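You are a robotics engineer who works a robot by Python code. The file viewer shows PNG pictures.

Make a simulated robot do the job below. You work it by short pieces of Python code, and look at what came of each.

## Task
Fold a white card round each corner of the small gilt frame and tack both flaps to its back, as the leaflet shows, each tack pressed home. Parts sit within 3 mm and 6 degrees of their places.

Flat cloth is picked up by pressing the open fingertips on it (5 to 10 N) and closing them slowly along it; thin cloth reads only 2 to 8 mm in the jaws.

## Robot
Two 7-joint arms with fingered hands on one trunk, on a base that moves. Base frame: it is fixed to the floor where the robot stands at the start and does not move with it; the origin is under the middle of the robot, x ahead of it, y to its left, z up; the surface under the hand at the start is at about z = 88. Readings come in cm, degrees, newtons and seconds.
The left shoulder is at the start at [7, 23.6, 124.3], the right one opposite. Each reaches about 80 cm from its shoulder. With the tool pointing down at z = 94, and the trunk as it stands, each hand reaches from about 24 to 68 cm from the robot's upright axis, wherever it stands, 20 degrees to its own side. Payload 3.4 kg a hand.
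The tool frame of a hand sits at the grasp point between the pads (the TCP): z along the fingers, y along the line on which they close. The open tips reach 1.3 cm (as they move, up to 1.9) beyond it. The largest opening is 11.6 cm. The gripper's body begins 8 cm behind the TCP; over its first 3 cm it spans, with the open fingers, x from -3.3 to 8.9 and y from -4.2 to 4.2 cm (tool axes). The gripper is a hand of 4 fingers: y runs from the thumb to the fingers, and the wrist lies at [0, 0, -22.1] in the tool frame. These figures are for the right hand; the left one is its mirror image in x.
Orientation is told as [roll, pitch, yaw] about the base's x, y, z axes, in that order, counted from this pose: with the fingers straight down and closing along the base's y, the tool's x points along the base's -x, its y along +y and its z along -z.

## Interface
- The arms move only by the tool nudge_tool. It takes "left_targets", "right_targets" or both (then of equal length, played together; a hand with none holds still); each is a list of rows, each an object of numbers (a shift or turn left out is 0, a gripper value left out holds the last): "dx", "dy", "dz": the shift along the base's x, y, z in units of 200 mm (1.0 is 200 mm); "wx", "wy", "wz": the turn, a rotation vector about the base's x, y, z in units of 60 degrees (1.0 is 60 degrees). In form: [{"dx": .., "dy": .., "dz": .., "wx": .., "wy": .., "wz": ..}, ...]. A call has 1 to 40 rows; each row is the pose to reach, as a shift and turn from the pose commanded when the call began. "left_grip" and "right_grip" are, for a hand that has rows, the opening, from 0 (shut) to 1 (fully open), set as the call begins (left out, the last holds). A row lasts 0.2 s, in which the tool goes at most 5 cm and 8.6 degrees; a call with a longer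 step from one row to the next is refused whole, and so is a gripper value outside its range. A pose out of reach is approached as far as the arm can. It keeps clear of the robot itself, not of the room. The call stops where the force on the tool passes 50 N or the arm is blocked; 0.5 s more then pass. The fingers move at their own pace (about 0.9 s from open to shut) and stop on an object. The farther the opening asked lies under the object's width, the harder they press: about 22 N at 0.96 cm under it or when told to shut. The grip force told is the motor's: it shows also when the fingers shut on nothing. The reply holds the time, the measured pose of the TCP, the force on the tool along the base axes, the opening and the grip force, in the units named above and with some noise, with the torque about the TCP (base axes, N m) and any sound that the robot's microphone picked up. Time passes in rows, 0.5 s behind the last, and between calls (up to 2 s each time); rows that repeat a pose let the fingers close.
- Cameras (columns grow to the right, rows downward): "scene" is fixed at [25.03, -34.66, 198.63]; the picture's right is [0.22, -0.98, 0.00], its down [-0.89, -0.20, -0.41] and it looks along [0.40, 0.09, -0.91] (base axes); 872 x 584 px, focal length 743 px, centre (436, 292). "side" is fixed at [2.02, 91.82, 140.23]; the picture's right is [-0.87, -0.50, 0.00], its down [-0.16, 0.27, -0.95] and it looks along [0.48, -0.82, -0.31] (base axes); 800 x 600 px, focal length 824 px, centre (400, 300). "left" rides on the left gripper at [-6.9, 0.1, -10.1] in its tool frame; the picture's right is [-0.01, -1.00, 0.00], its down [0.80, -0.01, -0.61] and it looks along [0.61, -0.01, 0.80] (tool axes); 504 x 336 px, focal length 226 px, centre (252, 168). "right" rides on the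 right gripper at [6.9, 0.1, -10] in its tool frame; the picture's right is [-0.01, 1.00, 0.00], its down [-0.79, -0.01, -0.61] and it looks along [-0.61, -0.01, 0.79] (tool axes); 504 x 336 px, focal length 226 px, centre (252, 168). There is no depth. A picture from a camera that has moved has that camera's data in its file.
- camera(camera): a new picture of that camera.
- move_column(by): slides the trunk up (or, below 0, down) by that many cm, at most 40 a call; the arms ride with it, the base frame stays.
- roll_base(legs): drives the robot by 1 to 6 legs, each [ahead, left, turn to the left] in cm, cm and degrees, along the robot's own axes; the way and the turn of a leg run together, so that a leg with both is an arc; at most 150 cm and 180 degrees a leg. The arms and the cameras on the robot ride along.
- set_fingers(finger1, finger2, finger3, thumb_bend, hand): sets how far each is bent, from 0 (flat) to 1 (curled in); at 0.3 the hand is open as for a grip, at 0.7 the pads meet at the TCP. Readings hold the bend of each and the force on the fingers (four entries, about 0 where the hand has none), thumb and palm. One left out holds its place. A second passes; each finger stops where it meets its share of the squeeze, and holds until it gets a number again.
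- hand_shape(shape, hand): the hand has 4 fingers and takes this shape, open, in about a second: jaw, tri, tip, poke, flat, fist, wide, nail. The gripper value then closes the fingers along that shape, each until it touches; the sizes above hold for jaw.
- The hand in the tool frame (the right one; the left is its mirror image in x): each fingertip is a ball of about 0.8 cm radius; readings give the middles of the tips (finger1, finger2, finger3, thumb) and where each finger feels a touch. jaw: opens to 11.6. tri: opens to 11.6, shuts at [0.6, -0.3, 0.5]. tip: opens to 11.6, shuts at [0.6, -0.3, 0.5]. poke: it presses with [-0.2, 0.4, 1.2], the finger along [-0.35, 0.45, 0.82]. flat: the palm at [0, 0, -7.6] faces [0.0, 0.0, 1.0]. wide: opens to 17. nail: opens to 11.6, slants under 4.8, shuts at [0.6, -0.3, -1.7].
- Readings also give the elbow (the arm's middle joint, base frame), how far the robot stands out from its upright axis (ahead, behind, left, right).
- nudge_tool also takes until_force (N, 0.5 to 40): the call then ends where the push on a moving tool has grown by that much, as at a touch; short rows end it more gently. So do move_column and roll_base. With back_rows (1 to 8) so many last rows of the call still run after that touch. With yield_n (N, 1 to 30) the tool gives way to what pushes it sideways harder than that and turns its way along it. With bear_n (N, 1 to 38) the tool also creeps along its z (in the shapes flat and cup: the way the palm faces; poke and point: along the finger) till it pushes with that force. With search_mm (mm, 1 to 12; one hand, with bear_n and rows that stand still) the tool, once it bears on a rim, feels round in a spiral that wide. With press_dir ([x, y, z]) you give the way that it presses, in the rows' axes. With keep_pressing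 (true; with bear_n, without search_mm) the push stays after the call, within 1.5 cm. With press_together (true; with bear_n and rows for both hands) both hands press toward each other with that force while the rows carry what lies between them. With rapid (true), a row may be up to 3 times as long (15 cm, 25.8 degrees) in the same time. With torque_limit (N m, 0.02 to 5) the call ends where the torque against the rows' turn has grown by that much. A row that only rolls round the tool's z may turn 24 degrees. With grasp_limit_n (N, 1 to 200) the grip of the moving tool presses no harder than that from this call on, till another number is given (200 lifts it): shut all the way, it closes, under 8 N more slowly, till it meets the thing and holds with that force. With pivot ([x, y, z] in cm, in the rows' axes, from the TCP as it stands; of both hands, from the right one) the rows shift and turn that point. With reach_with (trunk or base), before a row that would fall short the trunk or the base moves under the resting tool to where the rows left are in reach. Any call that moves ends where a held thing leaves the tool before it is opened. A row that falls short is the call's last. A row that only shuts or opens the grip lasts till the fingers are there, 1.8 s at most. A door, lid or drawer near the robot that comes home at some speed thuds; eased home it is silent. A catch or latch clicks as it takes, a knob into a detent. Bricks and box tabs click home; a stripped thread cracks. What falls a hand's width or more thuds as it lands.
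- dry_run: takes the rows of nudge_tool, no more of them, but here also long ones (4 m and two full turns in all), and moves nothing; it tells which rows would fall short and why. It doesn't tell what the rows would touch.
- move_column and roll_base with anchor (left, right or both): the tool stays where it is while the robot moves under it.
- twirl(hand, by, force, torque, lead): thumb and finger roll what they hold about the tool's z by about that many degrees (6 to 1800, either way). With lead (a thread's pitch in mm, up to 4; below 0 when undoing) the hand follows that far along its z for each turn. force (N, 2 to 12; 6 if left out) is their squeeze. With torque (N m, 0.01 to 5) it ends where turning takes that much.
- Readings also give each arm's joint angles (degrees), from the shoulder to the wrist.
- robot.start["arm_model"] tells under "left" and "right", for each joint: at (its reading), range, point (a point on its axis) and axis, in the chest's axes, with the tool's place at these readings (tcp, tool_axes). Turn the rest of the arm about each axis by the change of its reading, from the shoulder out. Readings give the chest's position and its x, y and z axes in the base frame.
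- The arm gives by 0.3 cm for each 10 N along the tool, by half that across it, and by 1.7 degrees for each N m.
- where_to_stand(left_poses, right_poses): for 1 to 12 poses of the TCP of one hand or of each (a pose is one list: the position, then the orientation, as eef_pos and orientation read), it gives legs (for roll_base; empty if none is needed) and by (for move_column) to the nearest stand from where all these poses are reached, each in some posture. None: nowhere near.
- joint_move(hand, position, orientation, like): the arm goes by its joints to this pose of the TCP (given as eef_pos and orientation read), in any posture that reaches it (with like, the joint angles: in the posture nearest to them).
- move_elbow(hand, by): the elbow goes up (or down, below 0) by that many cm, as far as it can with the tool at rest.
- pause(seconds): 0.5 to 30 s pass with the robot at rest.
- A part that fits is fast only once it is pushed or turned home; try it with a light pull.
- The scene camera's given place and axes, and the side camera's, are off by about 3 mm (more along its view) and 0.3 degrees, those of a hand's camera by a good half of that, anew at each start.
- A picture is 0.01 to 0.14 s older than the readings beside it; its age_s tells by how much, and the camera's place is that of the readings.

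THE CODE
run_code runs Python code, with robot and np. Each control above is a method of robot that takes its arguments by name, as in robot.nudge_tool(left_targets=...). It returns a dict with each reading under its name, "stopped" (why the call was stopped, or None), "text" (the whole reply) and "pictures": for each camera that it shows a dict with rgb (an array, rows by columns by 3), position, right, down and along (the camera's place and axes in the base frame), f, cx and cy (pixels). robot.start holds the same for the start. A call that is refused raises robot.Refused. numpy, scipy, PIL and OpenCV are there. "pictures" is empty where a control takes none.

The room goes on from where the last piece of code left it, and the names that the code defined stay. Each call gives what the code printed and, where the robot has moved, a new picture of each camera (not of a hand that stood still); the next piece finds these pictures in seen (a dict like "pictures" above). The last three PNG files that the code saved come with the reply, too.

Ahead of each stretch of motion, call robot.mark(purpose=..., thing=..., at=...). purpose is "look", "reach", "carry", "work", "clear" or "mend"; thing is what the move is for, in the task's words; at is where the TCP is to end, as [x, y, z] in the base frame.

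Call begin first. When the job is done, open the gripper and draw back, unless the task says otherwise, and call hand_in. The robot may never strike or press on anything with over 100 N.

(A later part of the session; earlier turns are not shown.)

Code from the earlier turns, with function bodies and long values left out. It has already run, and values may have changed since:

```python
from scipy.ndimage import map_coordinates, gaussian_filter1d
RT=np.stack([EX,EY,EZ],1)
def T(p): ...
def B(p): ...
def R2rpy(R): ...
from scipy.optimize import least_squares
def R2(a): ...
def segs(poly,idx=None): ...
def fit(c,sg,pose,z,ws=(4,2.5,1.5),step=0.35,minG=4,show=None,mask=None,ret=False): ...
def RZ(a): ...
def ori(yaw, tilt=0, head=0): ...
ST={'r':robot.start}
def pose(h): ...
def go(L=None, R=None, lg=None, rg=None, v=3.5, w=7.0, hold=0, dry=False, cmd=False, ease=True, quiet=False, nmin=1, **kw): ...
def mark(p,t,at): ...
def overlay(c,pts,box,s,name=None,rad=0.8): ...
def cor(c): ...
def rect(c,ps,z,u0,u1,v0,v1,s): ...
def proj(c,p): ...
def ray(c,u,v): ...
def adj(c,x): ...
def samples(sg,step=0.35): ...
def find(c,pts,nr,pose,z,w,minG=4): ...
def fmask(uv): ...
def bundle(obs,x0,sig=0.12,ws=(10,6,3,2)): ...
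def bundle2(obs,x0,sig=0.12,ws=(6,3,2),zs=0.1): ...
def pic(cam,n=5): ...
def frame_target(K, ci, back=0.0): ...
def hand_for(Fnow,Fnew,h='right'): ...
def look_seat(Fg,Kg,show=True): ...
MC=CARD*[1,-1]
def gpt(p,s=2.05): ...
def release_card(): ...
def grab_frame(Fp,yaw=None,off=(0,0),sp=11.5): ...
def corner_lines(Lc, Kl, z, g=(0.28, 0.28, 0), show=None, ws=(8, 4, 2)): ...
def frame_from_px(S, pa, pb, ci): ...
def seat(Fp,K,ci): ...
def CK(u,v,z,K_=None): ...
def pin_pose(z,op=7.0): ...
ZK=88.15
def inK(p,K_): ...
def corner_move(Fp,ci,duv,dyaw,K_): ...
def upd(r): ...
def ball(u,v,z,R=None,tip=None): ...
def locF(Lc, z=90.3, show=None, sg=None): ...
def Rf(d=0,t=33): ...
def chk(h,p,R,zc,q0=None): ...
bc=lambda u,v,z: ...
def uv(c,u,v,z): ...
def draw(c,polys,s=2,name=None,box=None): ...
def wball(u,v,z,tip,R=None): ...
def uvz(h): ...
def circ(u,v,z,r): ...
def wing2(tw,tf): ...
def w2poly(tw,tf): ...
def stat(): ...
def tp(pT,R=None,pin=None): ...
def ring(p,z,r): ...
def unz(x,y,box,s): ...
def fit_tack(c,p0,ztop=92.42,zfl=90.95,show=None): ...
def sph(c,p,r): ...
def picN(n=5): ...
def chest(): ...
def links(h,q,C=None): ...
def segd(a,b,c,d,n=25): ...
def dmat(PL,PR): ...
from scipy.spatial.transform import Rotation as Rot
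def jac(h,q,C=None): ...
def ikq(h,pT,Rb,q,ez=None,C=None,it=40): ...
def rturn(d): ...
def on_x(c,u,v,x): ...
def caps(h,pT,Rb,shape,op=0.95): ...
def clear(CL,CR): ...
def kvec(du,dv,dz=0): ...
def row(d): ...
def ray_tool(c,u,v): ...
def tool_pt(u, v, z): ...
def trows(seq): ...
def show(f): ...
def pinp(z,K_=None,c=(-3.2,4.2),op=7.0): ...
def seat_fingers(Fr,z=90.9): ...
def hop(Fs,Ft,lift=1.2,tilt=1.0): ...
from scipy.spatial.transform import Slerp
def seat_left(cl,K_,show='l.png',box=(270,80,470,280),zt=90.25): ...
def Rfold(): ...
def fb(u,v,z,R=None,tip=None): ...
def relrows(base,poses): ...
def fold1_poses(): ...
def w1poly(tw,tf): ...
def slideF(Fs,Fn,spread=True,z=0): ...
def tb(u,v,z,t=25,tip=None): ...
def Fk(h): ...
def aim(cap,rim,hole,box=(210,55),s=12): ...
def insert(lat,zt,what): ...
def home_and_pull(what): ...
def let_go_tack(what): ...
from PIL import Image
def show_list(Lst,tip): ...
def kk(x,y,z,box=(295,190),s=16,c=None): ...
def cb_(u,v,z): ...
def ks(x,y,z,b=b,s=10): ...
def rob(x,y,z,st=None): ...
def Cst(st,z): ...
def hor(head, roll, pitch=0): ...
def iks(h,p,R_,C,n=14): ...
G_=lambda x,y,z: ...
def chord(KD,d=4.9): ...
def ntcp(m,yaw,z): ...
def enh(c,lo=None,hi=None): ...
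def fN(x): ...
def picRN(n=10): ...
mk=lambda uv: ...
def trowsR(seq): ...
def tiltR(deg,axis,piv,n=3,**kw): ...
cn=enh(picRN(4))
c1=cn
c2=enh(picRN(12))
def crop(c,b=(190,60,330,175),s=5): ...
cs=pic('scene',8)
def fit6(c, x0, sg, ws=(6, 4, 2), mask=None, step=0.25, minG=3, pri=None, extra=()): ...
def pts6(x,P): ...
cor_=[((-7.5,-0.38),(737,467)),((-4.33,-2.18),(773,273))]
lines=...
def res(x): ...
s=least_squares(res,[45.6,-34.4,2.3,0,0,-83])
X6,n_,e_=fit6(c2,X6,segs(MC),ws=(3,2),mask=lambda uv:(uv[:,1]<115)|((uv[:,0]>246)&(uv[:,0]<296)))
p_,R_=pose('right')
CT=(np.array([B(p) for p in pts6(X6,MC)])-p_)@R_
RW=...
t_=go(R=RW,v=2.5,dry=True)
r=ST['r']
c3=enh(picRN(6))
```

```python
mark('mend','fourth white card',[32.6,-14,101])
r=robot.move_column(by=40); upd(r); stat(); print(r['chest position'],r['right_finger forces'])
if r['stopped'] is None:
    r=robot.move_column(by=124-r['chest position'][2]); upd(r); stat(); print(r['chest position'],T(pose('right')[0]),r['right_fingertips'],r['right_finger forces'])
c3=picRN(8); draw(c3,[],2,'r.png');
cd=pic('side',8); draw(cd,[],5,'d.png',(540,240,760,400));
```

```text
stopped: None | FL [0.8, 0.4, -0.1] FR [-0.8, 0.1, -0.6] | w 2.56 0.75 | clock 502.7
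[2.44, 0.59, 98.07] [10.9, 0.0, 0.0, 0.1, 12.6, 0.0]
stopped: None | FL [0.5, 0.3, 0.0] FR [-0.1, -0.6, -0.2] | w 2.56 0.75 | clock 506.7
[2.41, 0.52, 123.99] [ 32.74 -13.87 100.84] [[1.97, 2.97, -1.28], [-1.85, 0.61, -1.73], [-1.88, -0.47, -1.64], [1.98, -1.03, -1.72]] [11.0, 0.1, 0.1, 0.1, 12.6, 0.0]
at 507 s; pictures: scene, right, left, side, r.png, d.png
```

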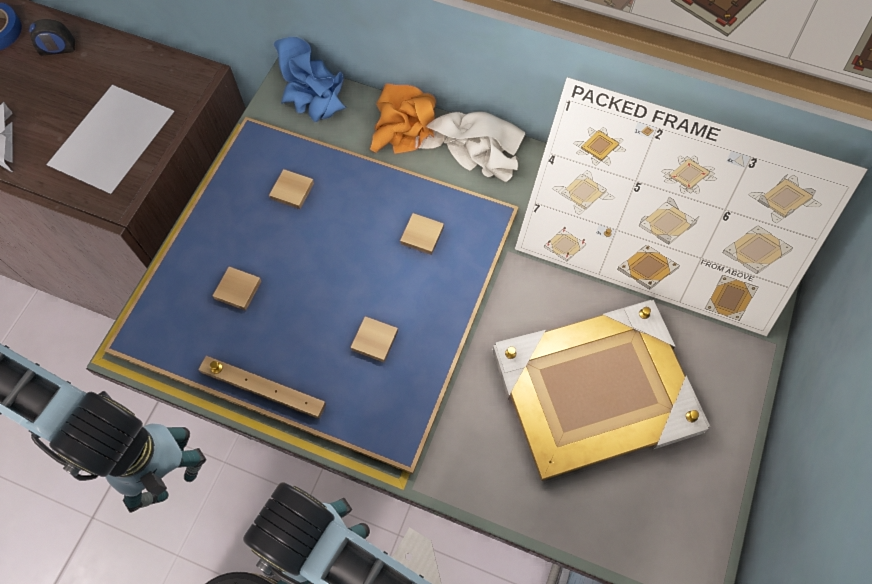

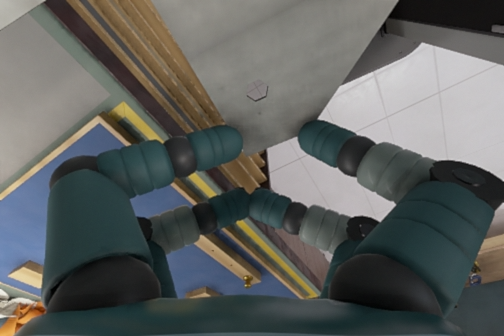

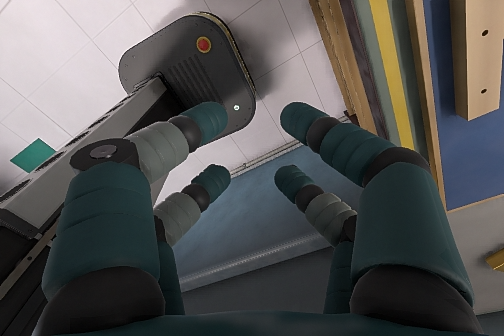

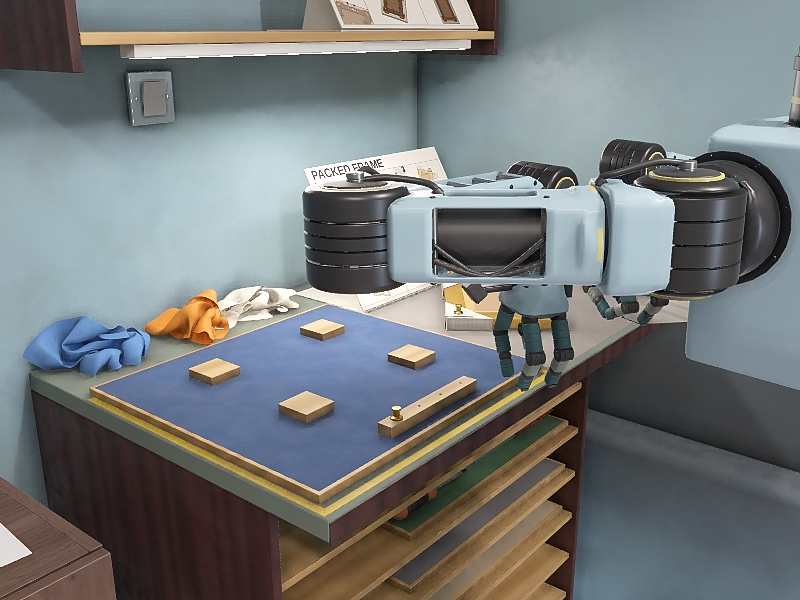

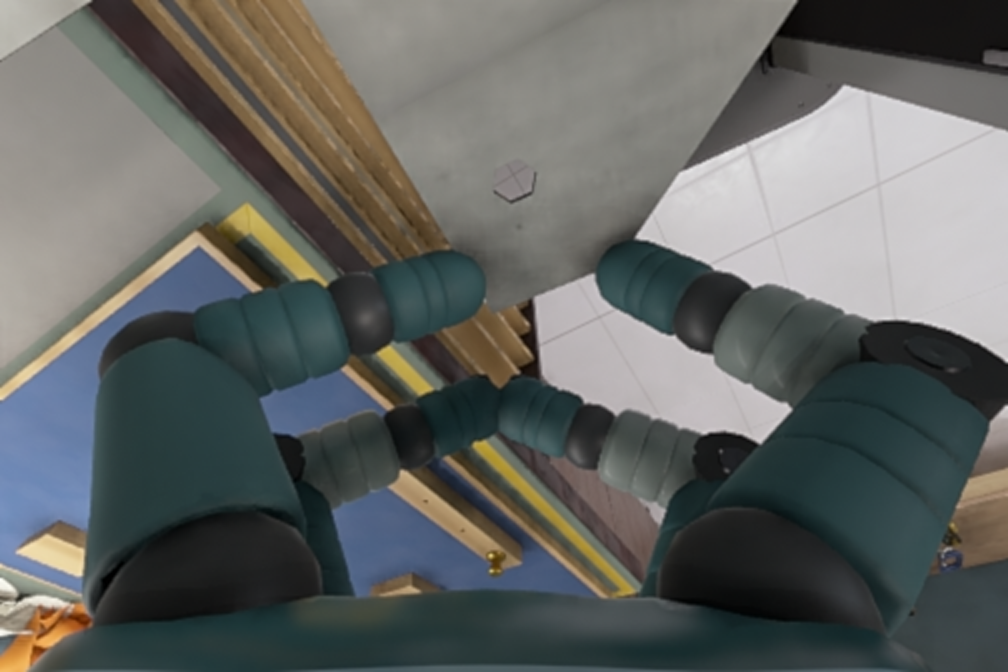

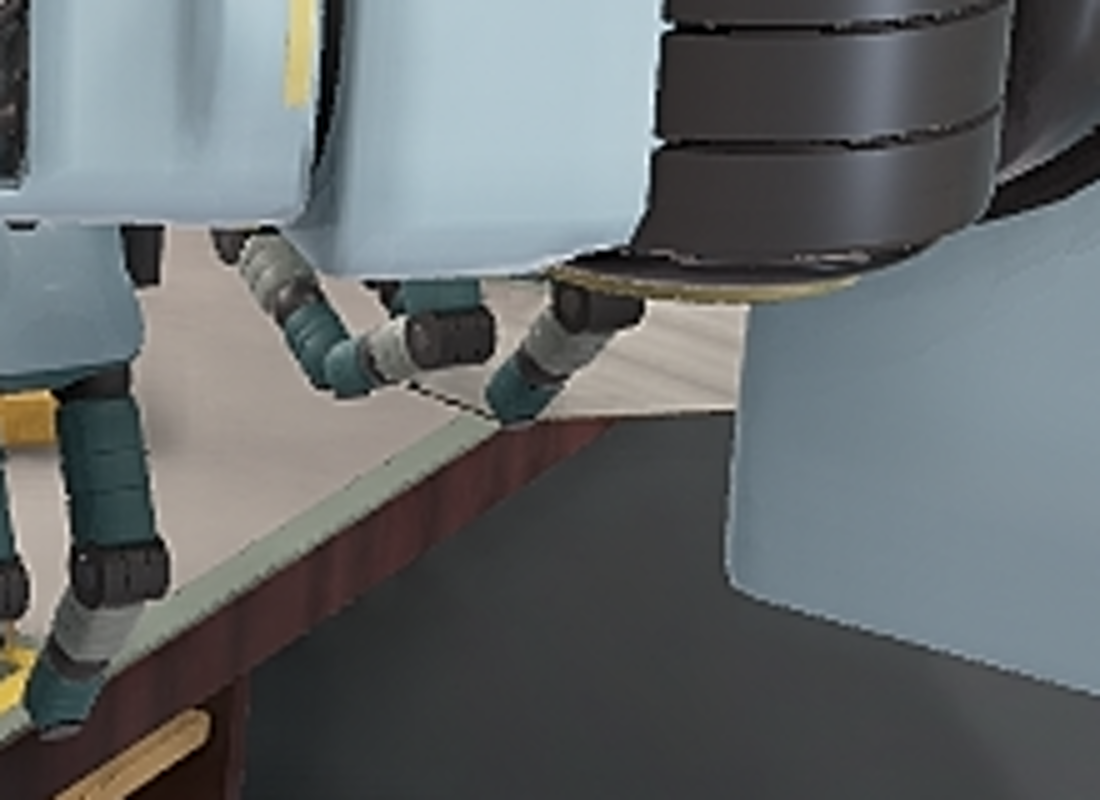

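```python
RC=ori(74.4).T@RT@Rot.from_rotvec(X6[3:],degrees=True).as_matrix()   # card axes in tool
OC=ori(74.4).T@(B(X6[:3])-B([43.96,-26.51,1.77]))                      # card origin in tool
print(RC.round(2),OC.round(2))
def nail_pose(KD,z,keep=0.2):
    Rfull=RT@RZ(KD[2])@RC.T; Rv=ori(KD[2]+157.4)
    R_=Slerp([0,1],Rot.from_matrix([Rfull,Rv]))(keep).as_matrix()
    pm=np.array([-6.2,-2.2,0]); pt_=OC+RC@pm
    return T(B(np.r_[KD[:2]+R2(KD[2])@pm[:2],z])-R_@pt_),R_
KD2=np.array([45.3,-31.5,75.])
SD=nail_pose(KD2,88.3); print(SD[0],R2rpy(RT.T@SD[1]))
def sim(h,wps,q,C=None,v=4,w=10,show=1):
    p_,R_=wps[0]; out=[]
    for i,(p1,R1) in enumerate(wps[1:]):
        n=int(max(np.linalg.norm(np.array(p1)-p_)/v,np.degrees(Rot.from_matrix(R1@R_.T).magnitude())/w,1)); sl=Slerp([0,1],Rot.from_matrix([R_,R1])); em=0; j6=999
        for s in np.arange(1,n+1)/n:
            q,P_,e=ikq(h,np.array(p_)+(np.array(p1)-p_)*s,sl(s).as_matrix(),q,None,C,it=12); em=max(em,e); j6=min(j6,abs(q[5]))
        if show: print(np.round(p1,1),q.round(),'el',P_[3].round(),'wr',P_[5].round(),'err',round(em,2),'min j6',round(j6))
        p_,R_=np.array(p1,float),R1
    return q
cur=(T(pose('right')[0]),pose('right')[1]); q0=np.array(ST['r']['right_joint angles'])
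W1_=[(np.array([42,-22,99.]),ori(120)),(np.array([44,-36,95.]),ori(200)),(SD[0]+[0,0,3],SD[1]),SD,(SD[0]+[0,0,6],SD[1])]
q1=sim('right',[cur]+W1_,q0)
print(go(R=W1_,dry=True,v=8,w=25).split('\n')[0])
for s0 in (90,-90):
    print('start roll',s0)
    W2_=[(np.array([39,-28,96.]),hor(60,s0*0.7+ (0 if s0>0 else 20),-40)),(np.array([35,-26,91.]),hor(35,s0,-5)),(np.array([35,-29,88.1]),hor(12,s0)),(np.array([40,-28,88.1]),hor(12,s0))]
    q2=sim('right',[W1_[-1]]+W2_,q1)
    print(go(R=W1_+W2_,dry=True,v=10,w=25).split('\n')[0])
```

```text
[[ 0.91 -0.38 -0.14]
 [-0.37 -0.92  0.14]
 [-0.18 -0.08 -0.98]] [ 7.12 -2.91 -2.08]
[ 43.33 -39.17  87.64] [   6.48   -6.54 -127.73]
[ 42. -22.  99.] [  71.   53.  -74.  116. -100.   95.   25.] el [ 22. -45. 119.] wr [ 42. -22. 121.] err 0.0 min j6 95
[ 44. -36.  95.] [ 69.  67. -77. 104. -99.  85. -80.] el [ 16. -49. 120.] wr [ 44. -36. 117.] err 0.0 min j6 85
[ 43.3 -39.2  90.6] [  67.   67.  -83.  104. -110.   82. -110.] el [ 16. -48. 119.] wr [ 43. -36. 112.] err 0.0 min j6 82
[ 43.3 -39.2  87.6] [  65.   66.  -85.  101. -113.   78. -110.] el [ 17. -48. 118.] wr [ 43. -36. 109.] err 0.0 min j6 78
[ 43.3 -39.2  93.6] [  70.   69.  -81.  106. -108.   86. -111.] el [ 16. -49. 120.] wr [ 43. -36. 115.] err 0.0 min j6 86
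every row is in reach
start roll 90
[ 39. -28.  96.] [  73.   95. -101.  120.  -49.   34. -171.] el [  4. -51. 123.] wr [ 30. -43. 110.] err 0.09 min j6 33
[ 35. -26.  91.] [ 136.  146. -146.  130.  -80.   42. -171.] el [ -9. -38. 107.] wr [ 21. -43. 108.] err 14.28 min j6 22
[ 35.  -29.   88.1] [ 134.  146. -146.  134.  -81.   23. -171.] el [ -9. -38. 107.] wr [ 21. -42. 109.] err 20.74 min j6 23
[ 40.  -28.   88.1] [ 142.  146. -146.  131.  -81.   24. -171.] el [ -7. -39. 105.] wr [ 23. -43. 111.] err 24.43 min j6 24
right hand would fall short: row 10, 11, 15 (row 10: joint 6, 7 at its end (1 is at the shoulder); short by 0.4 cm and 24.0 degrees; another posture of the arm reaches the last pose; with reach_with the robot looks for a place from which the rows are in reach)
start roll -90
[ 39. -28.  96.] [  55.   94.  -83.  120.  -47.   34. -123.] el [  4. -51. 124.] wr [ 31. -43. 110.] err 0.0 min j6 34
[ 35. -26.  91.] [  43.   84. -113.  114.   62.   53. -171.] el [  7. -50. 119.] wr [ 17. -39.  93.] err 0.01 min j6 28
[ 35.  -29.   88.1] [  28.   73. -108.  110.   86.   74. -171.] el [  8. -49. 114.] wr [ 13. -34.  88.] err 0.03 min j6 63
[ 40.  -28.   88.1] [  32.   69. -105.  107.   90.   68. -171.] el [ 10. -48. 113.] wr [ 18. -33.  88.] err 0.1 min j6 68
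right hand would fall short: row 14, 15, 16, 17 (row 14: joint 3, 7 at its end (1 is at the shoulder); short by 1.3 cm and 13.0 degrees; another posture of the arm reaches the last pose; with reach_with the robot looks for a place from which the rows are in reach)
at 507 s; pictures: scene, side
```

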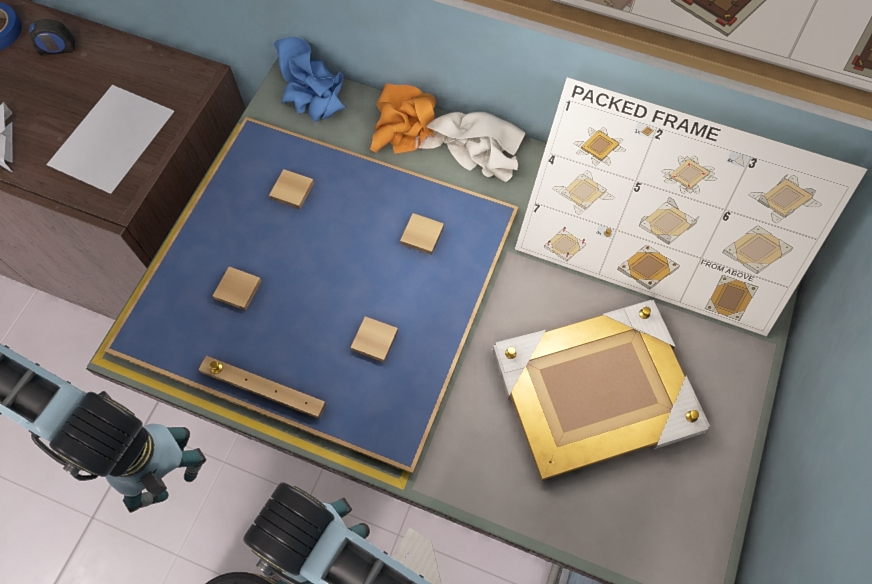

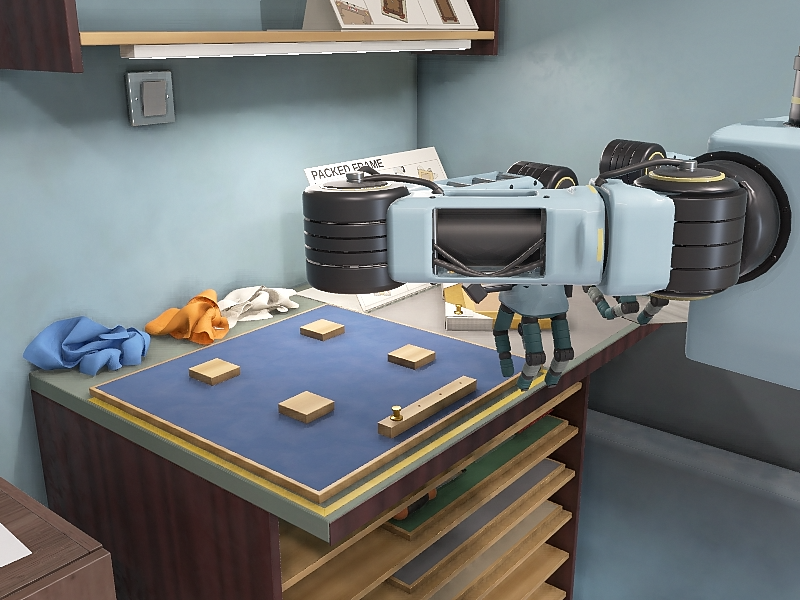

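```python
FP=np.array([-1.9,0,0.45])
def fpt(pT,R_): return T(B(np.array(pT,float))-R_@FP)
h1=12.
pin1=np.r_[KD2[:2]+R2(KD2[2])@[1.7,5.7],88.1]; print(pin1)
Rh=hor(h1,-90); pre=fpt(pin1,Rh)-7*T(Rh[:,2]); print(pre)
for ez in (108,113,117):
    qh,P_,e=ikq('right',pre,Rh,np.array([35,65,-105,110,-80,-70,-40.]),ez,None,it=80); print(ez,qh.round(),P_[3].round(),e)
qh,P_,e=ikq('right',pre,Rh,np.array([35,65,-105,110,-80,-70,-40.]),112,None,it=80)
for s in np.linspace(0,1,11):
    q=q1+(qh-q1)*s; P_,R_=links('right',q); print(round(s,1),P_[7].round(1),'z',T(R_[:,2]).round(2),'wr',P_[5].round(),'el',P_[3].round())
Kt=np.array([44.8,-37.25,-52.5]); h2=37.5-(h1-(KD2[2]-90)); print('h2',h2)
pin2=CK(1.7,-5.7,88.15,Kt); print(pin2)
W3_=[(fpt(pin1,Rh),Rh),(fpt(pin1,Rh)+[0.5,0,6],Rh),(np.array([42,-33,100.]),hor(h1,-45)),(np.array([42,-36,101.]),hor(h1,0)),(np.array([42,-38,100.]),hor(h2,45)),(fpt(pin2,hor(h2,90))+[0.3,0,6],hor(h2,90)),(fpt(pin2,hor(h2,90)),hor(h2,90)),(fpt(pin2,hor(h2,90))+[-7,-1,0],hor(h2,90))]
q3=sim('right',[(pre,Rh)]+W3_,qh)
```

```text
[ 40.23 -28.38  88.1 ]
[ 33.34 -31.79  88.1 ]
108 [ -53.   34.    2.  108. -163.  -37.   11.] [-11. -37. 108.] 0.7585751067095134
113 [ -42.   65.  -28.  108. -118.  -55.  -22.] [ -3. -47. 113.] 3.104752780714421e-05
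117 [  68.   65. -146.  110.  -85.  -92.  -29.] [ 15. -48. 117.] 9.120072519611899
0.0 [ 43.3 -39.2  93.6] z [ 0.02 -0.16 -0.99] wr [ 43. -36. 115.] el [ 16. -49. 120.]
0.1 [ 44.9 -35.1  89.4] z [ 0.14 -0.   -0.99] wr [ 42. -35. 111.] el [ 15. -49. 118.]
0.2 [ 45.8 -31.1  86.3] z [ 0.26  0.16 -0.95] wr [ 40. -35. 107.] el [ 14. -48. 116.]
0.3 [ 46.2 -27.7  84.1] z [ 0.37  0.29 -0.88] wr [ 38. -34. 104.] el [ 13. -48. 114.]
0.4 [ 46.1 -25.2  82.8] z [ 0.48  0.4  -0.78] wr [ 35. -34. 100.] el [ 11. -47. 112.]
0.5 [ 45.5 -23.7  82.4] z [ 0.59  0.46 -0.66] wr [ 32. -34.  97.] el [  8. -47. 111.]
0.6 [ 44.5 -23.5  82.6] z [ 0.7   0.48 -0.52] wr [ 29. -34.  94.] el [  6. -47. 110.]
0.7 [ 42.8 -24.4  83.2] z [ 0.8   0.45 -0.39] wr [ 25. -34.  92.] el [  3. -46. 109.]
0.8 [ 40.4 -26.3  84.4] z [ 0.89  0.39 -0.25] wr [ 21. -35.  90.] el [  0. -46. 110.]
0.9 [ 37.3 -28.9  86. ] z [ 0.94  0.3  -0.12] wr [ 16. -36.  89.] el [ -3. -45. 111.]
1.0 [ 33.3 -31.8  88.1] z [ 0.98  0.21 -0.  ] wr [ 12. -36.  88.] el [ -5. -45. 112.]
h2 10.5
[ 41.31 -42.07  88.15]
[ 40.2 -30.3  88.1] [ -33.   53.  -21.  105. -126.  -38.  -18.] el [ -3. -43. 108.] wr [ 19. -35.  88.] err 0.0 min j6 38
[ 40.7 -30.3  94.1] [ -43.   57.   -9.  119. -117.  -33.  -25.] el [ -4. -45. 111.] wr [ 19. -35.  94.] err 0.0 min j6 33
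[ 42. -33. 100.] [ -53.   53.   12.  126. -121.  -20.  -60.] el [ -7. -44. 112.] wr [ 20. -38. 100.] err 0.0 min j6 20
[ 42. -36. 101.] [ -55.   51.   19.  125. -139.  -18.  -85.] el [ -8. -44. 112.] wr [ 20. -41. 101.] err 0.0 min j6 18
[ 42. -38. 100.] [ -51.   45.   20.  121. -159.  -17. -112.] el [ -8. -42. 110.] wr [ 20. -42. 100.] err 0.0 min j6 17
[ 40.8 -40.3  94.2] [ -47.   45.   13.  108. -163.  -28. -156.] el [ -7. -41. 109.] wr [ 19. -44.  94.] err 0.0 min j6 20
[ 40.5 -40.3  88.2] [ -38.   43.    2.   95. -163.  -36. -159.] el [ -5. -41. 107.] wr [ 19. -44.  88.] err 0.0 min j6 36
[ 33.5 -41.3  88.2] [ -52.   43.    8.   97. -162.  -44. -160.] el [ -9. -40. 110.] wr [ 12. -45.  88.] err 0.0 min j6 44
at 507 s; pictures: none, as the robot has not moved
```

```python
KD2=np.array([46.3,-32,75.]); SD=nail_pose(KD2,88.3)
FP=np.array([1.9,0,0.45])
pin1=np.r_[KD2[:2]+R2(KD2[2])@[1.7,5.7],88.1]; Rh=hor(h1,90); pre=fpt(pin1,Rh)-6*T(Rh[:,2])
W1_=[(np.array([42,-22,99.]),ori(120)),(np.array([44.5,-36,95.]),ori(200)),(SD[0]+[0,0,3],SD[1]),SD,(SD[0]+[0,0,5],SD[1])]
q1=sim('right',[cur]+W1_,q0,show=0)
W2_=[(np.array([41,-32,98.]),hor(75,-95,-70)),(np.array([38,-24,98.]),hor(70,-155,-35)),(np.array([35,-26,93.]),hor(38,150,-5)),(pre,Rh),(fpt(pin1,Rh),Rh)]
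q2=sim('right',[W1_[-1]]+W2_,q1)
print(go(R=W1_+W2_,dry=True,v=10,w=25).split('\n')[0])
Rh2=hor(h2,-90)
W3_=[(fpt(pin1,Rh)+[0.5,0,7],Rh),(np.array([42,-33,101.]),hor(h1,135)),(np.array([42,-36,102.]),hor(h1,180)),(np.array([42,-38,101.]),hor(h2,-135)),(fpt(pin2,Rh2)+[0.3,0,7],Rh2),(fpt(pin2,Rh2),Rh2),(fpt(pin2,Rh2)+[-6,-1,0],Rh2)]
q3=sim('right',[W2_[-1]]+W3_,q2)
print(go(R=[W1_[0],W1_[1]]+W2_+W3_,dry=True,v=14,w=26).split('\n')[0])
```

```text
[ 41. -32.  98.] [ 66.  80. -73. 113. -81.  72. -47.] el [ 11. -50. 122.] wr [ 39. -39. 119.] err 0.0 min j6 72
[ 38. -24.  98.] [ 54.  91. -80. 120. -41.  40. -20.] el [  6. -51. 123.] wr [ 32. -41. 111.] err 0.0 min j6 40
[ 35. -26.  93.] [  39.   88. -105.  117.   56.   49.  -68.] el [  5. -50. 121.] wr [ 18. -40.  95.] err 0.0 min j6 35
[ 35.3 -32.1  88.1] [  30.   75. -109.  107.   84.   73.  -28.] el [  8. -49. 115.] wr [ 14. -37.  88.] err 0.0 min j6 56
[ 41.2 -30.8  88.1] [  35.   70. -105.  104.   89.   66.  -29.] el [ 10. -49. 114.] wr [ 20. -35.  88.] err 0.0 min j6 66
every row is in reach
[ 41.7 -30.8  95.1] [  39.   82. -103.  119.   92.   59.  -33.] el [  7. -50. 119.] wr [ 20. -35.  95.] err 0.0 min j6 59
[ 42. -33. 101.] [  43.   94. -100.  128.   92.   52.  -74.] el [  4. -51. 123.] wr [ 20. -38. 101.] err 0.0 min j6 52
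[ 42. -36. 102.] [  44.   98.  -98.  126.   88.   50. -111.] el [  2. -50. 125.] wr [ 20. -41. 102.] err 0.0 min j6 50
[ 42. -38. 101.] [  44.   98.  -99.  123.   87.   51. -154.] el [  3. -50. 124.] wr [ 20. -42. 101.] err 0.0 min j6 50
[ 40.8 -40.3  95.2] [  41.   90. -104.  110.   82.   60. -171.] el [  5. -51. 121.] wr [ 19. -44.  95.] err 0.01 min j6 53
[ 40.5 -40.3  88.2] [  35.   77. -105.   95.   82.   67. -171.] el [  8. -50. 116.] wr [ 19. -44.  88.] err 0.0 min j6 67
[ 34.5 -41.3  88.2] [  29.   81. -107.   97.   79.   75. -171.] el [  6. -50. 118.] wr [ 13. -45.  88.] err 0.0 min j6 75
right hand would fall short: row 25, 26, 27 (row 25: joint 7 at its end (1 is at the shoulder); short by 3.1 cm and 24.0 degrees; another posture of the arm reaches the last pose; with reach_with the robot looks for a place from which the rows are in reach)
at 507 s; pictures: scene, side
```

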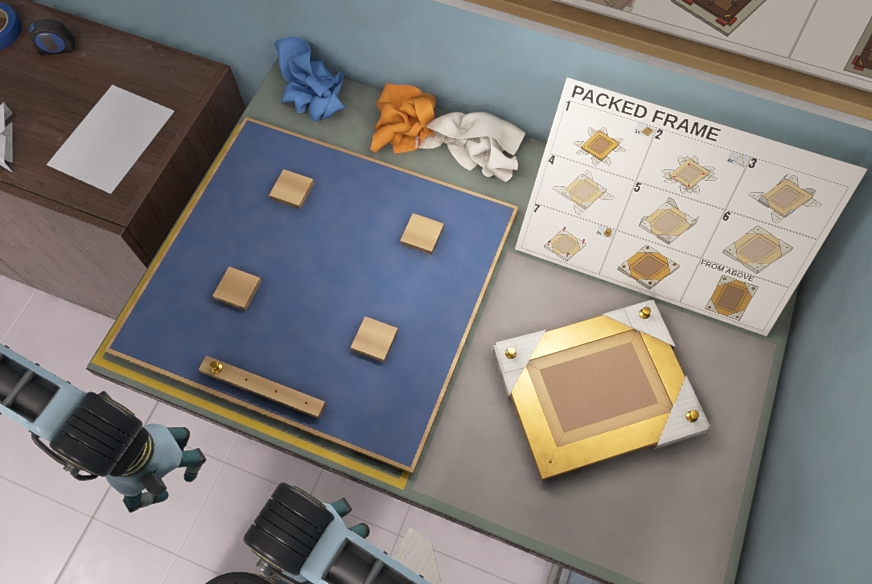

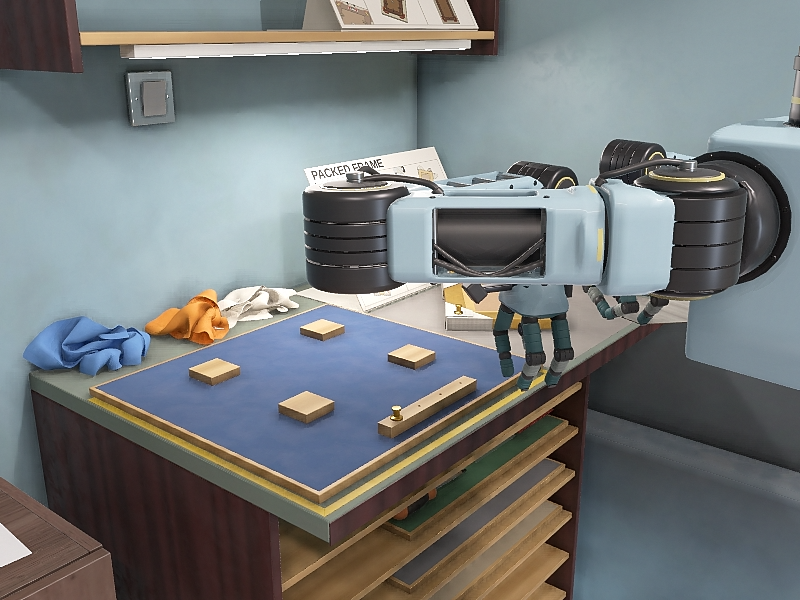

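```python
W3_=[(fpt(pin1,Rh)+[0.5,0,6],Rh),(np.array([42,-33,98.5]),hor(h1,45)),(np.array([42,-36,99.5]),hor(h1,0)),(np.array([42,-38,98.5]),hor(h2,-45)),(fpt(pin2,Rh2)+[0.3,0,6],Rh2),(fpt(pin2,Rh2),Rh2),(fpt(pin2,Rh2)+[-6,-1,0],Rh2)]
q3=sim('right',[W2_[-1]]+W3_,q2)
t2=go(R=[W1_[0],W1_[1]]+W2_+W3_,dry=True,v=14,w=26).split('\n')[0]; print(t2)
RW=[(np.array([42,-21,99.5]),ori(115)),(np.array([45,-35,96.]),ori(195)),(SD[0]+[0,0,4],SD[1]),(SD[0]+[0,0,1.6],SD[1])]
for p,R_ in RW:
    W_=np.array([p+T(R_@c) for c in CT]); print(W_.min(0).round(1),W_.max(0).round(1))
t_=go(R=RW,dry=True).split('\n')[0]; print(t_)
if t_.startswith('every') and t2.startswith('every'):
    mark('mend','fourth white card',SD[0])
    go(R=RW,quiet=True); stat(); print(T(pose('right')[0]),ST['r']['right_finger forces'],T(np.array(ST['r']['right_elbow'])))
cd=pic('side',8); cs=pic('scene',8); p_,R_=pose('right'); W_=[T(p_+R_@c) for c in list(CT)+[CT[0]]]
draw(cd,[(W_,(255,0,0))],7,'d.png',(510,270,660,380)); draw(cs,[(W_,(255,0,0))],6,'s.png',(410,430,590,584));
```

```text
[ 41.7 -30.8  94.1] [  39.   80. -103.  117.   91.   60.  -32.] el [  8. -50. 118.] wr [ 20. -35.  94.] err 0.0 min j6 60
[ 42.  -33.   98.5] [  42.   90. -101.  124.   91.   55.   16.] el [  5. -51. 122.] wr [ 20. -38.  99.] err 0.0 min j6 55
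[ 42.  -36.   99.5] [  43.   94. -100.  122.   87.   53.   68.] el [  4. -51. 123.] wr [ 20. -41.  99.] err 0.0 min j6 53
[ 42.  -38.   98.5] [  42.   93. -100.  118.   86.   54.  116.] el [  4. -51. 123.] wr [ 20. -42.  98.] err 0.0 min j6 53
[ 40.8 -40.3  94.2] [  39.   88. -103.  108.   82.   61.  166.] el [  5. -50. 121.] wr [ 19. -44.  94.] err 0.0 min j6 56
[ 40.5 -40.3  88.2] [  36.   77. -106.   95.   83.   68.  168.] el [  8. -50. 116.] wr [ 19. -44.  88.] err 0.0 min j6 68
[ 34.5 -41.3  88.2] [  31.   81. -110.   97.   80.   76.  168.] el [  6. -50. 118.] wr [ 13. -45.  88.] err 0.0 min j6 76
right hand would fall short: row 20, 21, 22, 23, 24, 25, 26, 27 (row 20: joint 3, 4, 5 at its end (1 is at the shoulder); short by 0.7 cm and 91.0 degrees; another posture of the arm reaches the last pose; with reach_with the robot looks for a place from which the rows are in reach)
[ 39.8 -32.7  99.9] [ 55.4 -21.1 103.3]
[ 45.5 -38.7  96.4] [ 58.1 -22.4  99.8]
[ 39.4 -40.2  92.2] [ 54.7 -23.   92.9]
[ 39.4 -40.2  89.8] [ 54.7 -23.   90.5]
every row is in reach
at 507 s; pictures: scene, side, d.png, s.png
```

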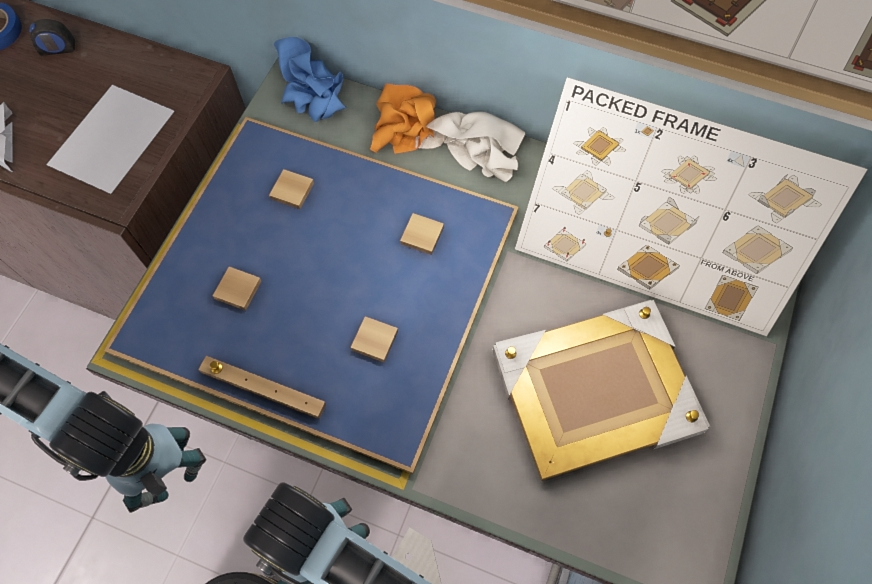

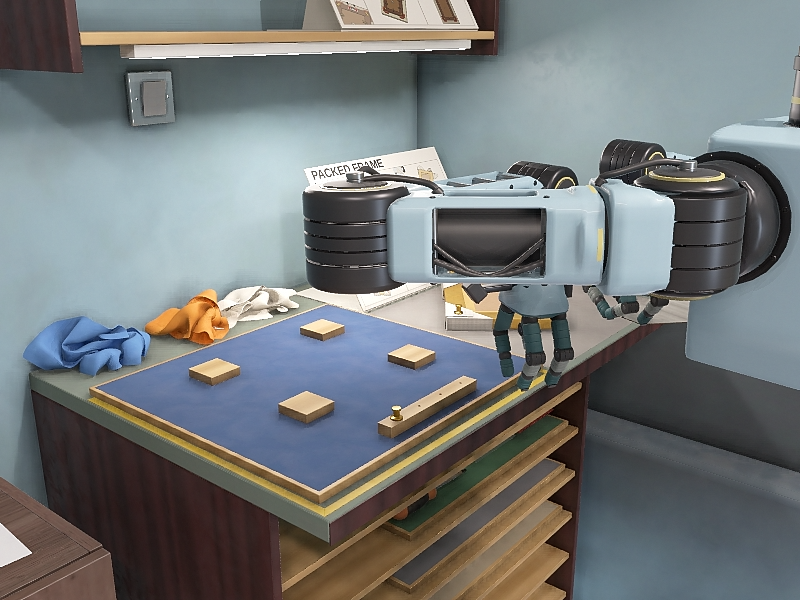

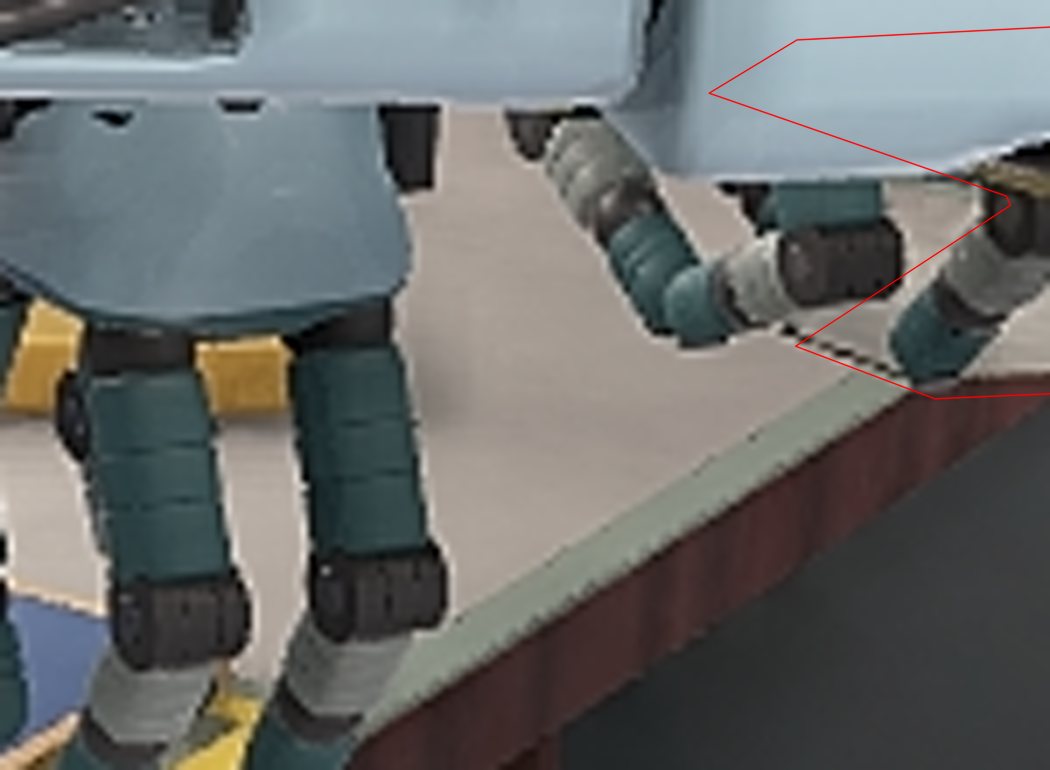

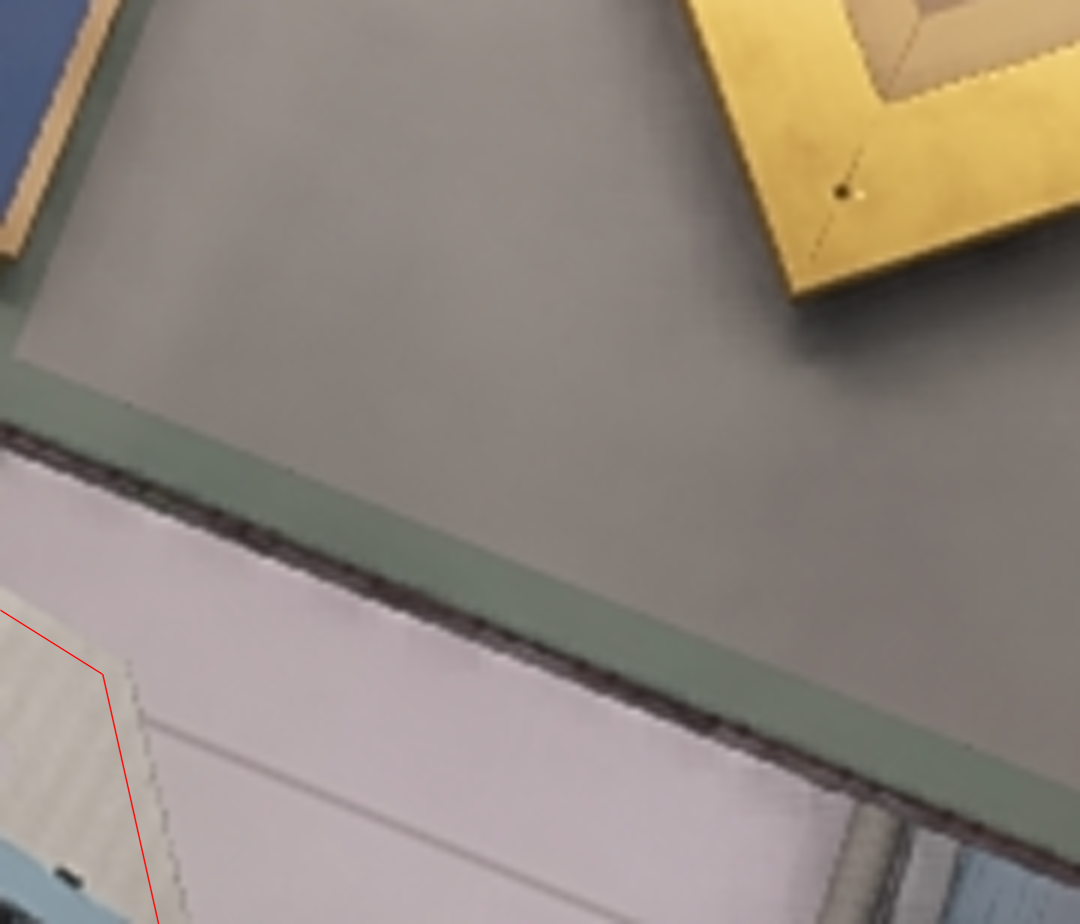

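```python
mark('mend','fourth white card',SD[0])
go(R=RW,quiet=True); stat(); print(T(pose('right')[0]),ST['r']['right_finger forces'],T(np.array(ST['r']['right_elbow'])),ST['r']['right_joint angles'])
cd=pic('side',8); cs=pic('scene',8); p_,R_=pose('right'); W_=[T(p_+R_@c) for c in list(CT)+[CT[0]]]
draw(cd,[(W_,(255,0,0))],7,'d.png',(510,270,660,380)); draw(cs,[(W_,(255,0,0))],6,'s.png',(410,430,590,584));
x0=np.r_[T(p_+R_@OC),Rot.from_matrix(RT.T@R_@RC).as_rotvec(degrees=True)]; print(x0.round(2))
X7,n_,e_=fit6(cs,x0,segs(MC),ws=(5,3,2),extra=[(picRN(6),lambda uv:(uv[:,1]<115)|((uv[:,0]>246)&(uv[:,0]<296)))]); print(X7.round(2),n_,e_); print(pts6(X7,MC).round(1))
```

```text
stopped: None | FL [-0.1, -0.3, -0.2] FR [0.7, 0.3, 0.8] | w 2.56 0.75 | clock 513.5
[ 44.3  -39.75  89.47] [9.6, 0.1, 0.0, 0.1, 11.7, 0.0] [ 16.69 -47.96 118.84] [65.5, 66.2, -82.7, 100.9, -111.4, 80.4, -111.1]
[ 46.32 -32.11  90.41   2.25  -1.39  74.61]
[ 45.94 -32.15  90.14  -0.01   1.87  75.34] [165, 43] 0.17
[[ 54.4 -34.2  90. ]
 [ 53.7 -36.7  90. ]
 [ 47.6 -40.3  90.3]
 [ 44.4 -39.5  90.3]
 [ 46.3 -32.2  90.1]
 [ 46.1 -31.8  90.1]
 [ 39.  -29.9  90.3]
 [ 39.8 -26.8  90.2]
 [ 45.9 -23.2  90. ]
 [ 48.3 -23.8  89.9]]
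at 513 s; pictures: scene, right, side, d.png, s.png
```

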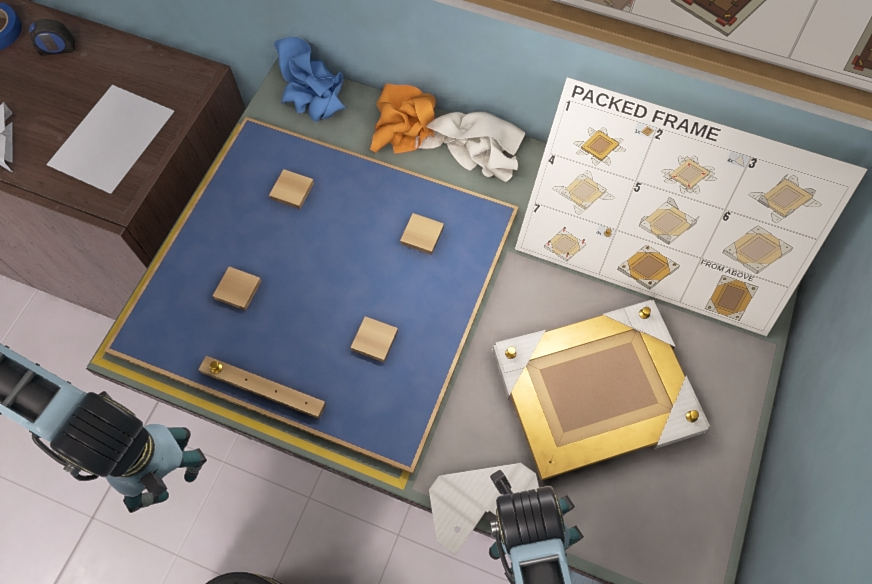

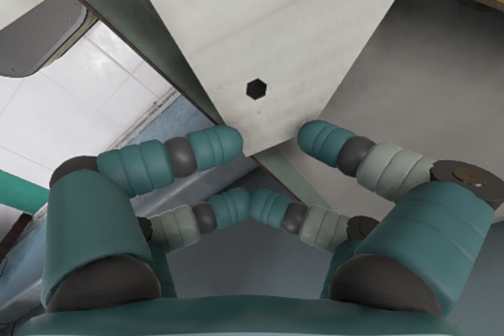

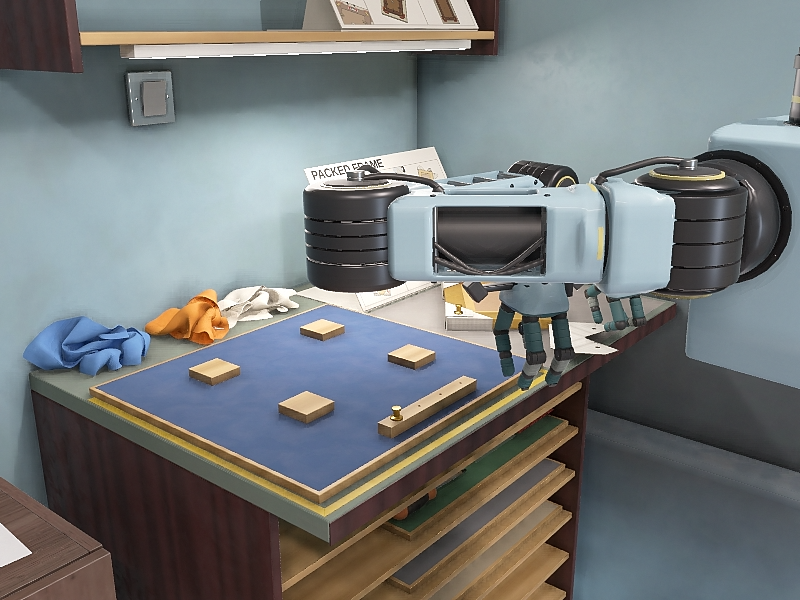

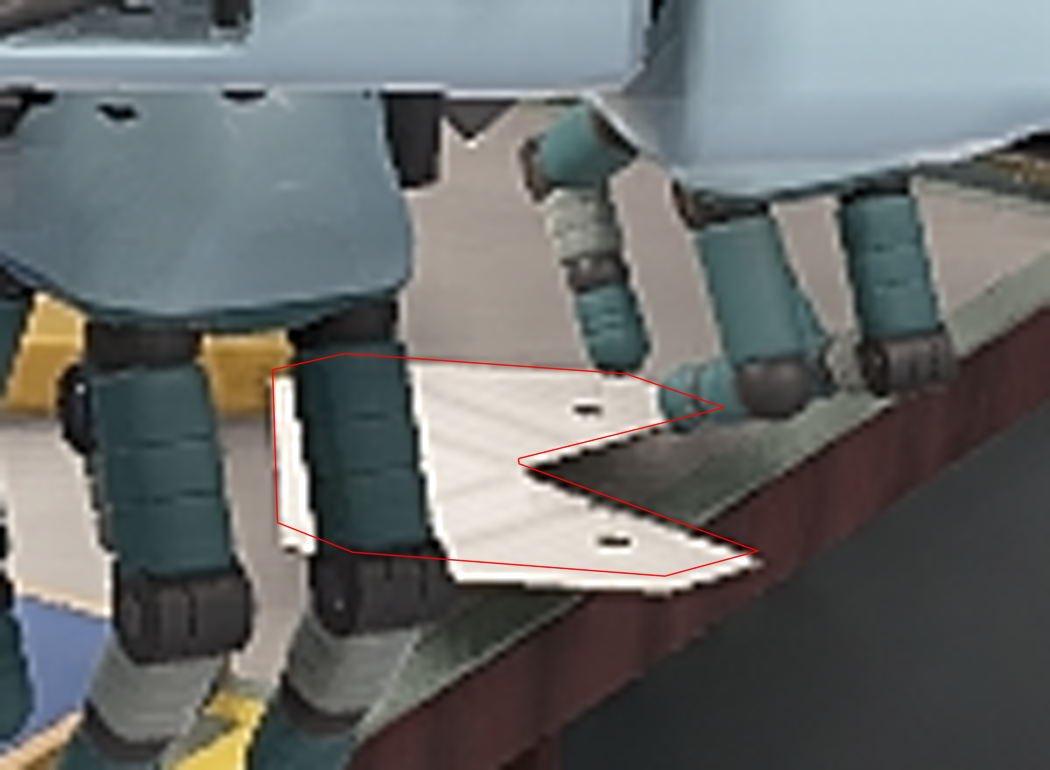

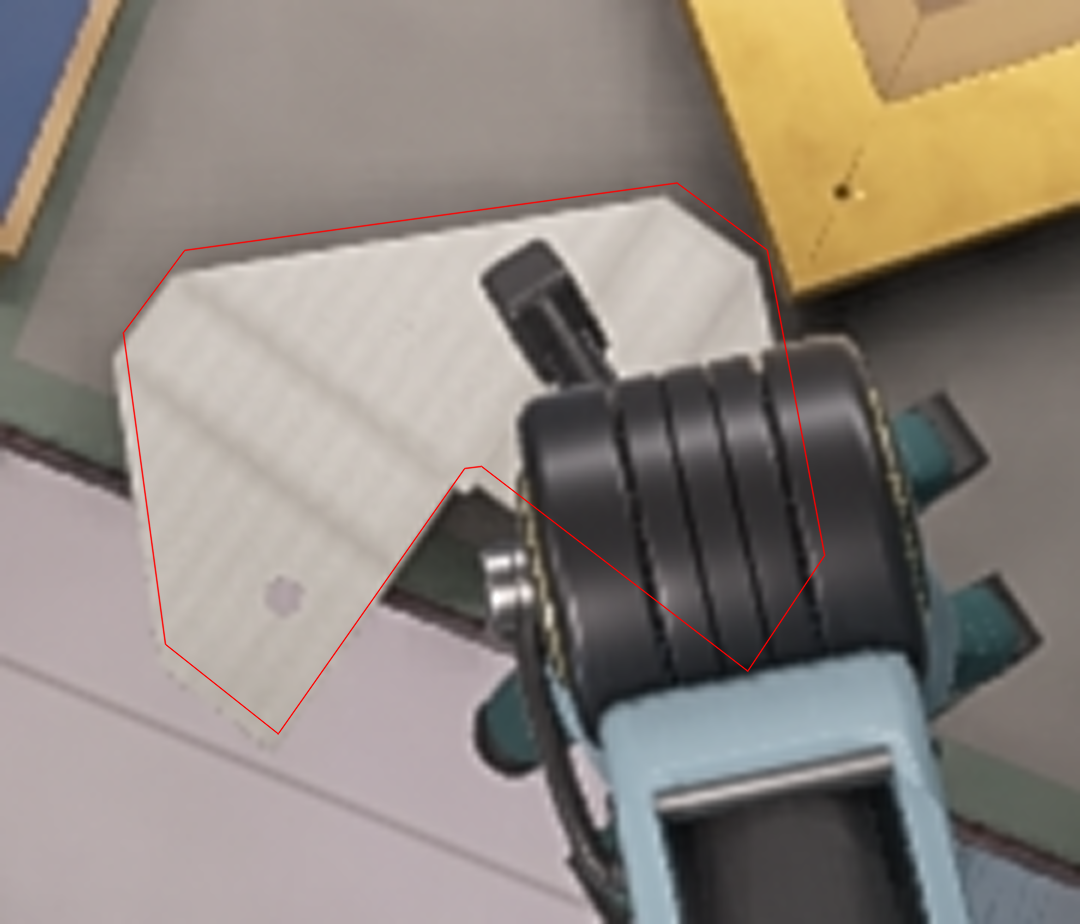

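```python
p=T(pose('right')[0])
mark('mend','fourth white card',p+[0.5,0,-1.5])
r=robot.nudge_tool(right_targets=[row(B(d)) for d in ([0.3,0,-0.5],[0.55,0,-1.0],[0.55,0,-1.3],[0.55,0,-1.5])],until_force=2.5); upd(r); stat(); print(T(pose('right')[0]))
r=robot.nudge_tool(right_targets=[{},{}],right_grip=5.0/11.6,grasp_limit_n=200); upd(r); stat(); print(r['right_fingertips'],r['right_finger forces'],r.get('right_touch'))
cs=pic('scene',6); cr=picRN(4); draw(cr,[],2,'r.png')
print(fit(cs,segs(MC),KD2,ZK,ws=(8,4,2),show='s.png'))
```

```text
stopped: None | FL [-0.7, -0.4, -0.7] FR [-0.1, -0.2, -0.9] | w 2.56 0.75 | clock 514.9
[ 44.72 -39.6   87.78]
stopped: None | FL [-0.6, 0.5, 0.5] FR [4.1, -4.4, 9.1] | w 2.56 4.91 | clock 516.5
[[1.91, 3.0, -1.2], [-1.92, 3.05, -1.25], [-1.87, -3.04, -1.14], [1.92, -2.93, -1.3]] [0.1, 0.1, 0.0, 0.1, 9.2, 0.1] [None, None, None, [2.33, -3.08, -0.38]]
(array([ 46.06, -31.78,  75.83]), 118, 139, 0.31)
at 517 s; pictures: scene, right, side, r.png, s.png
```

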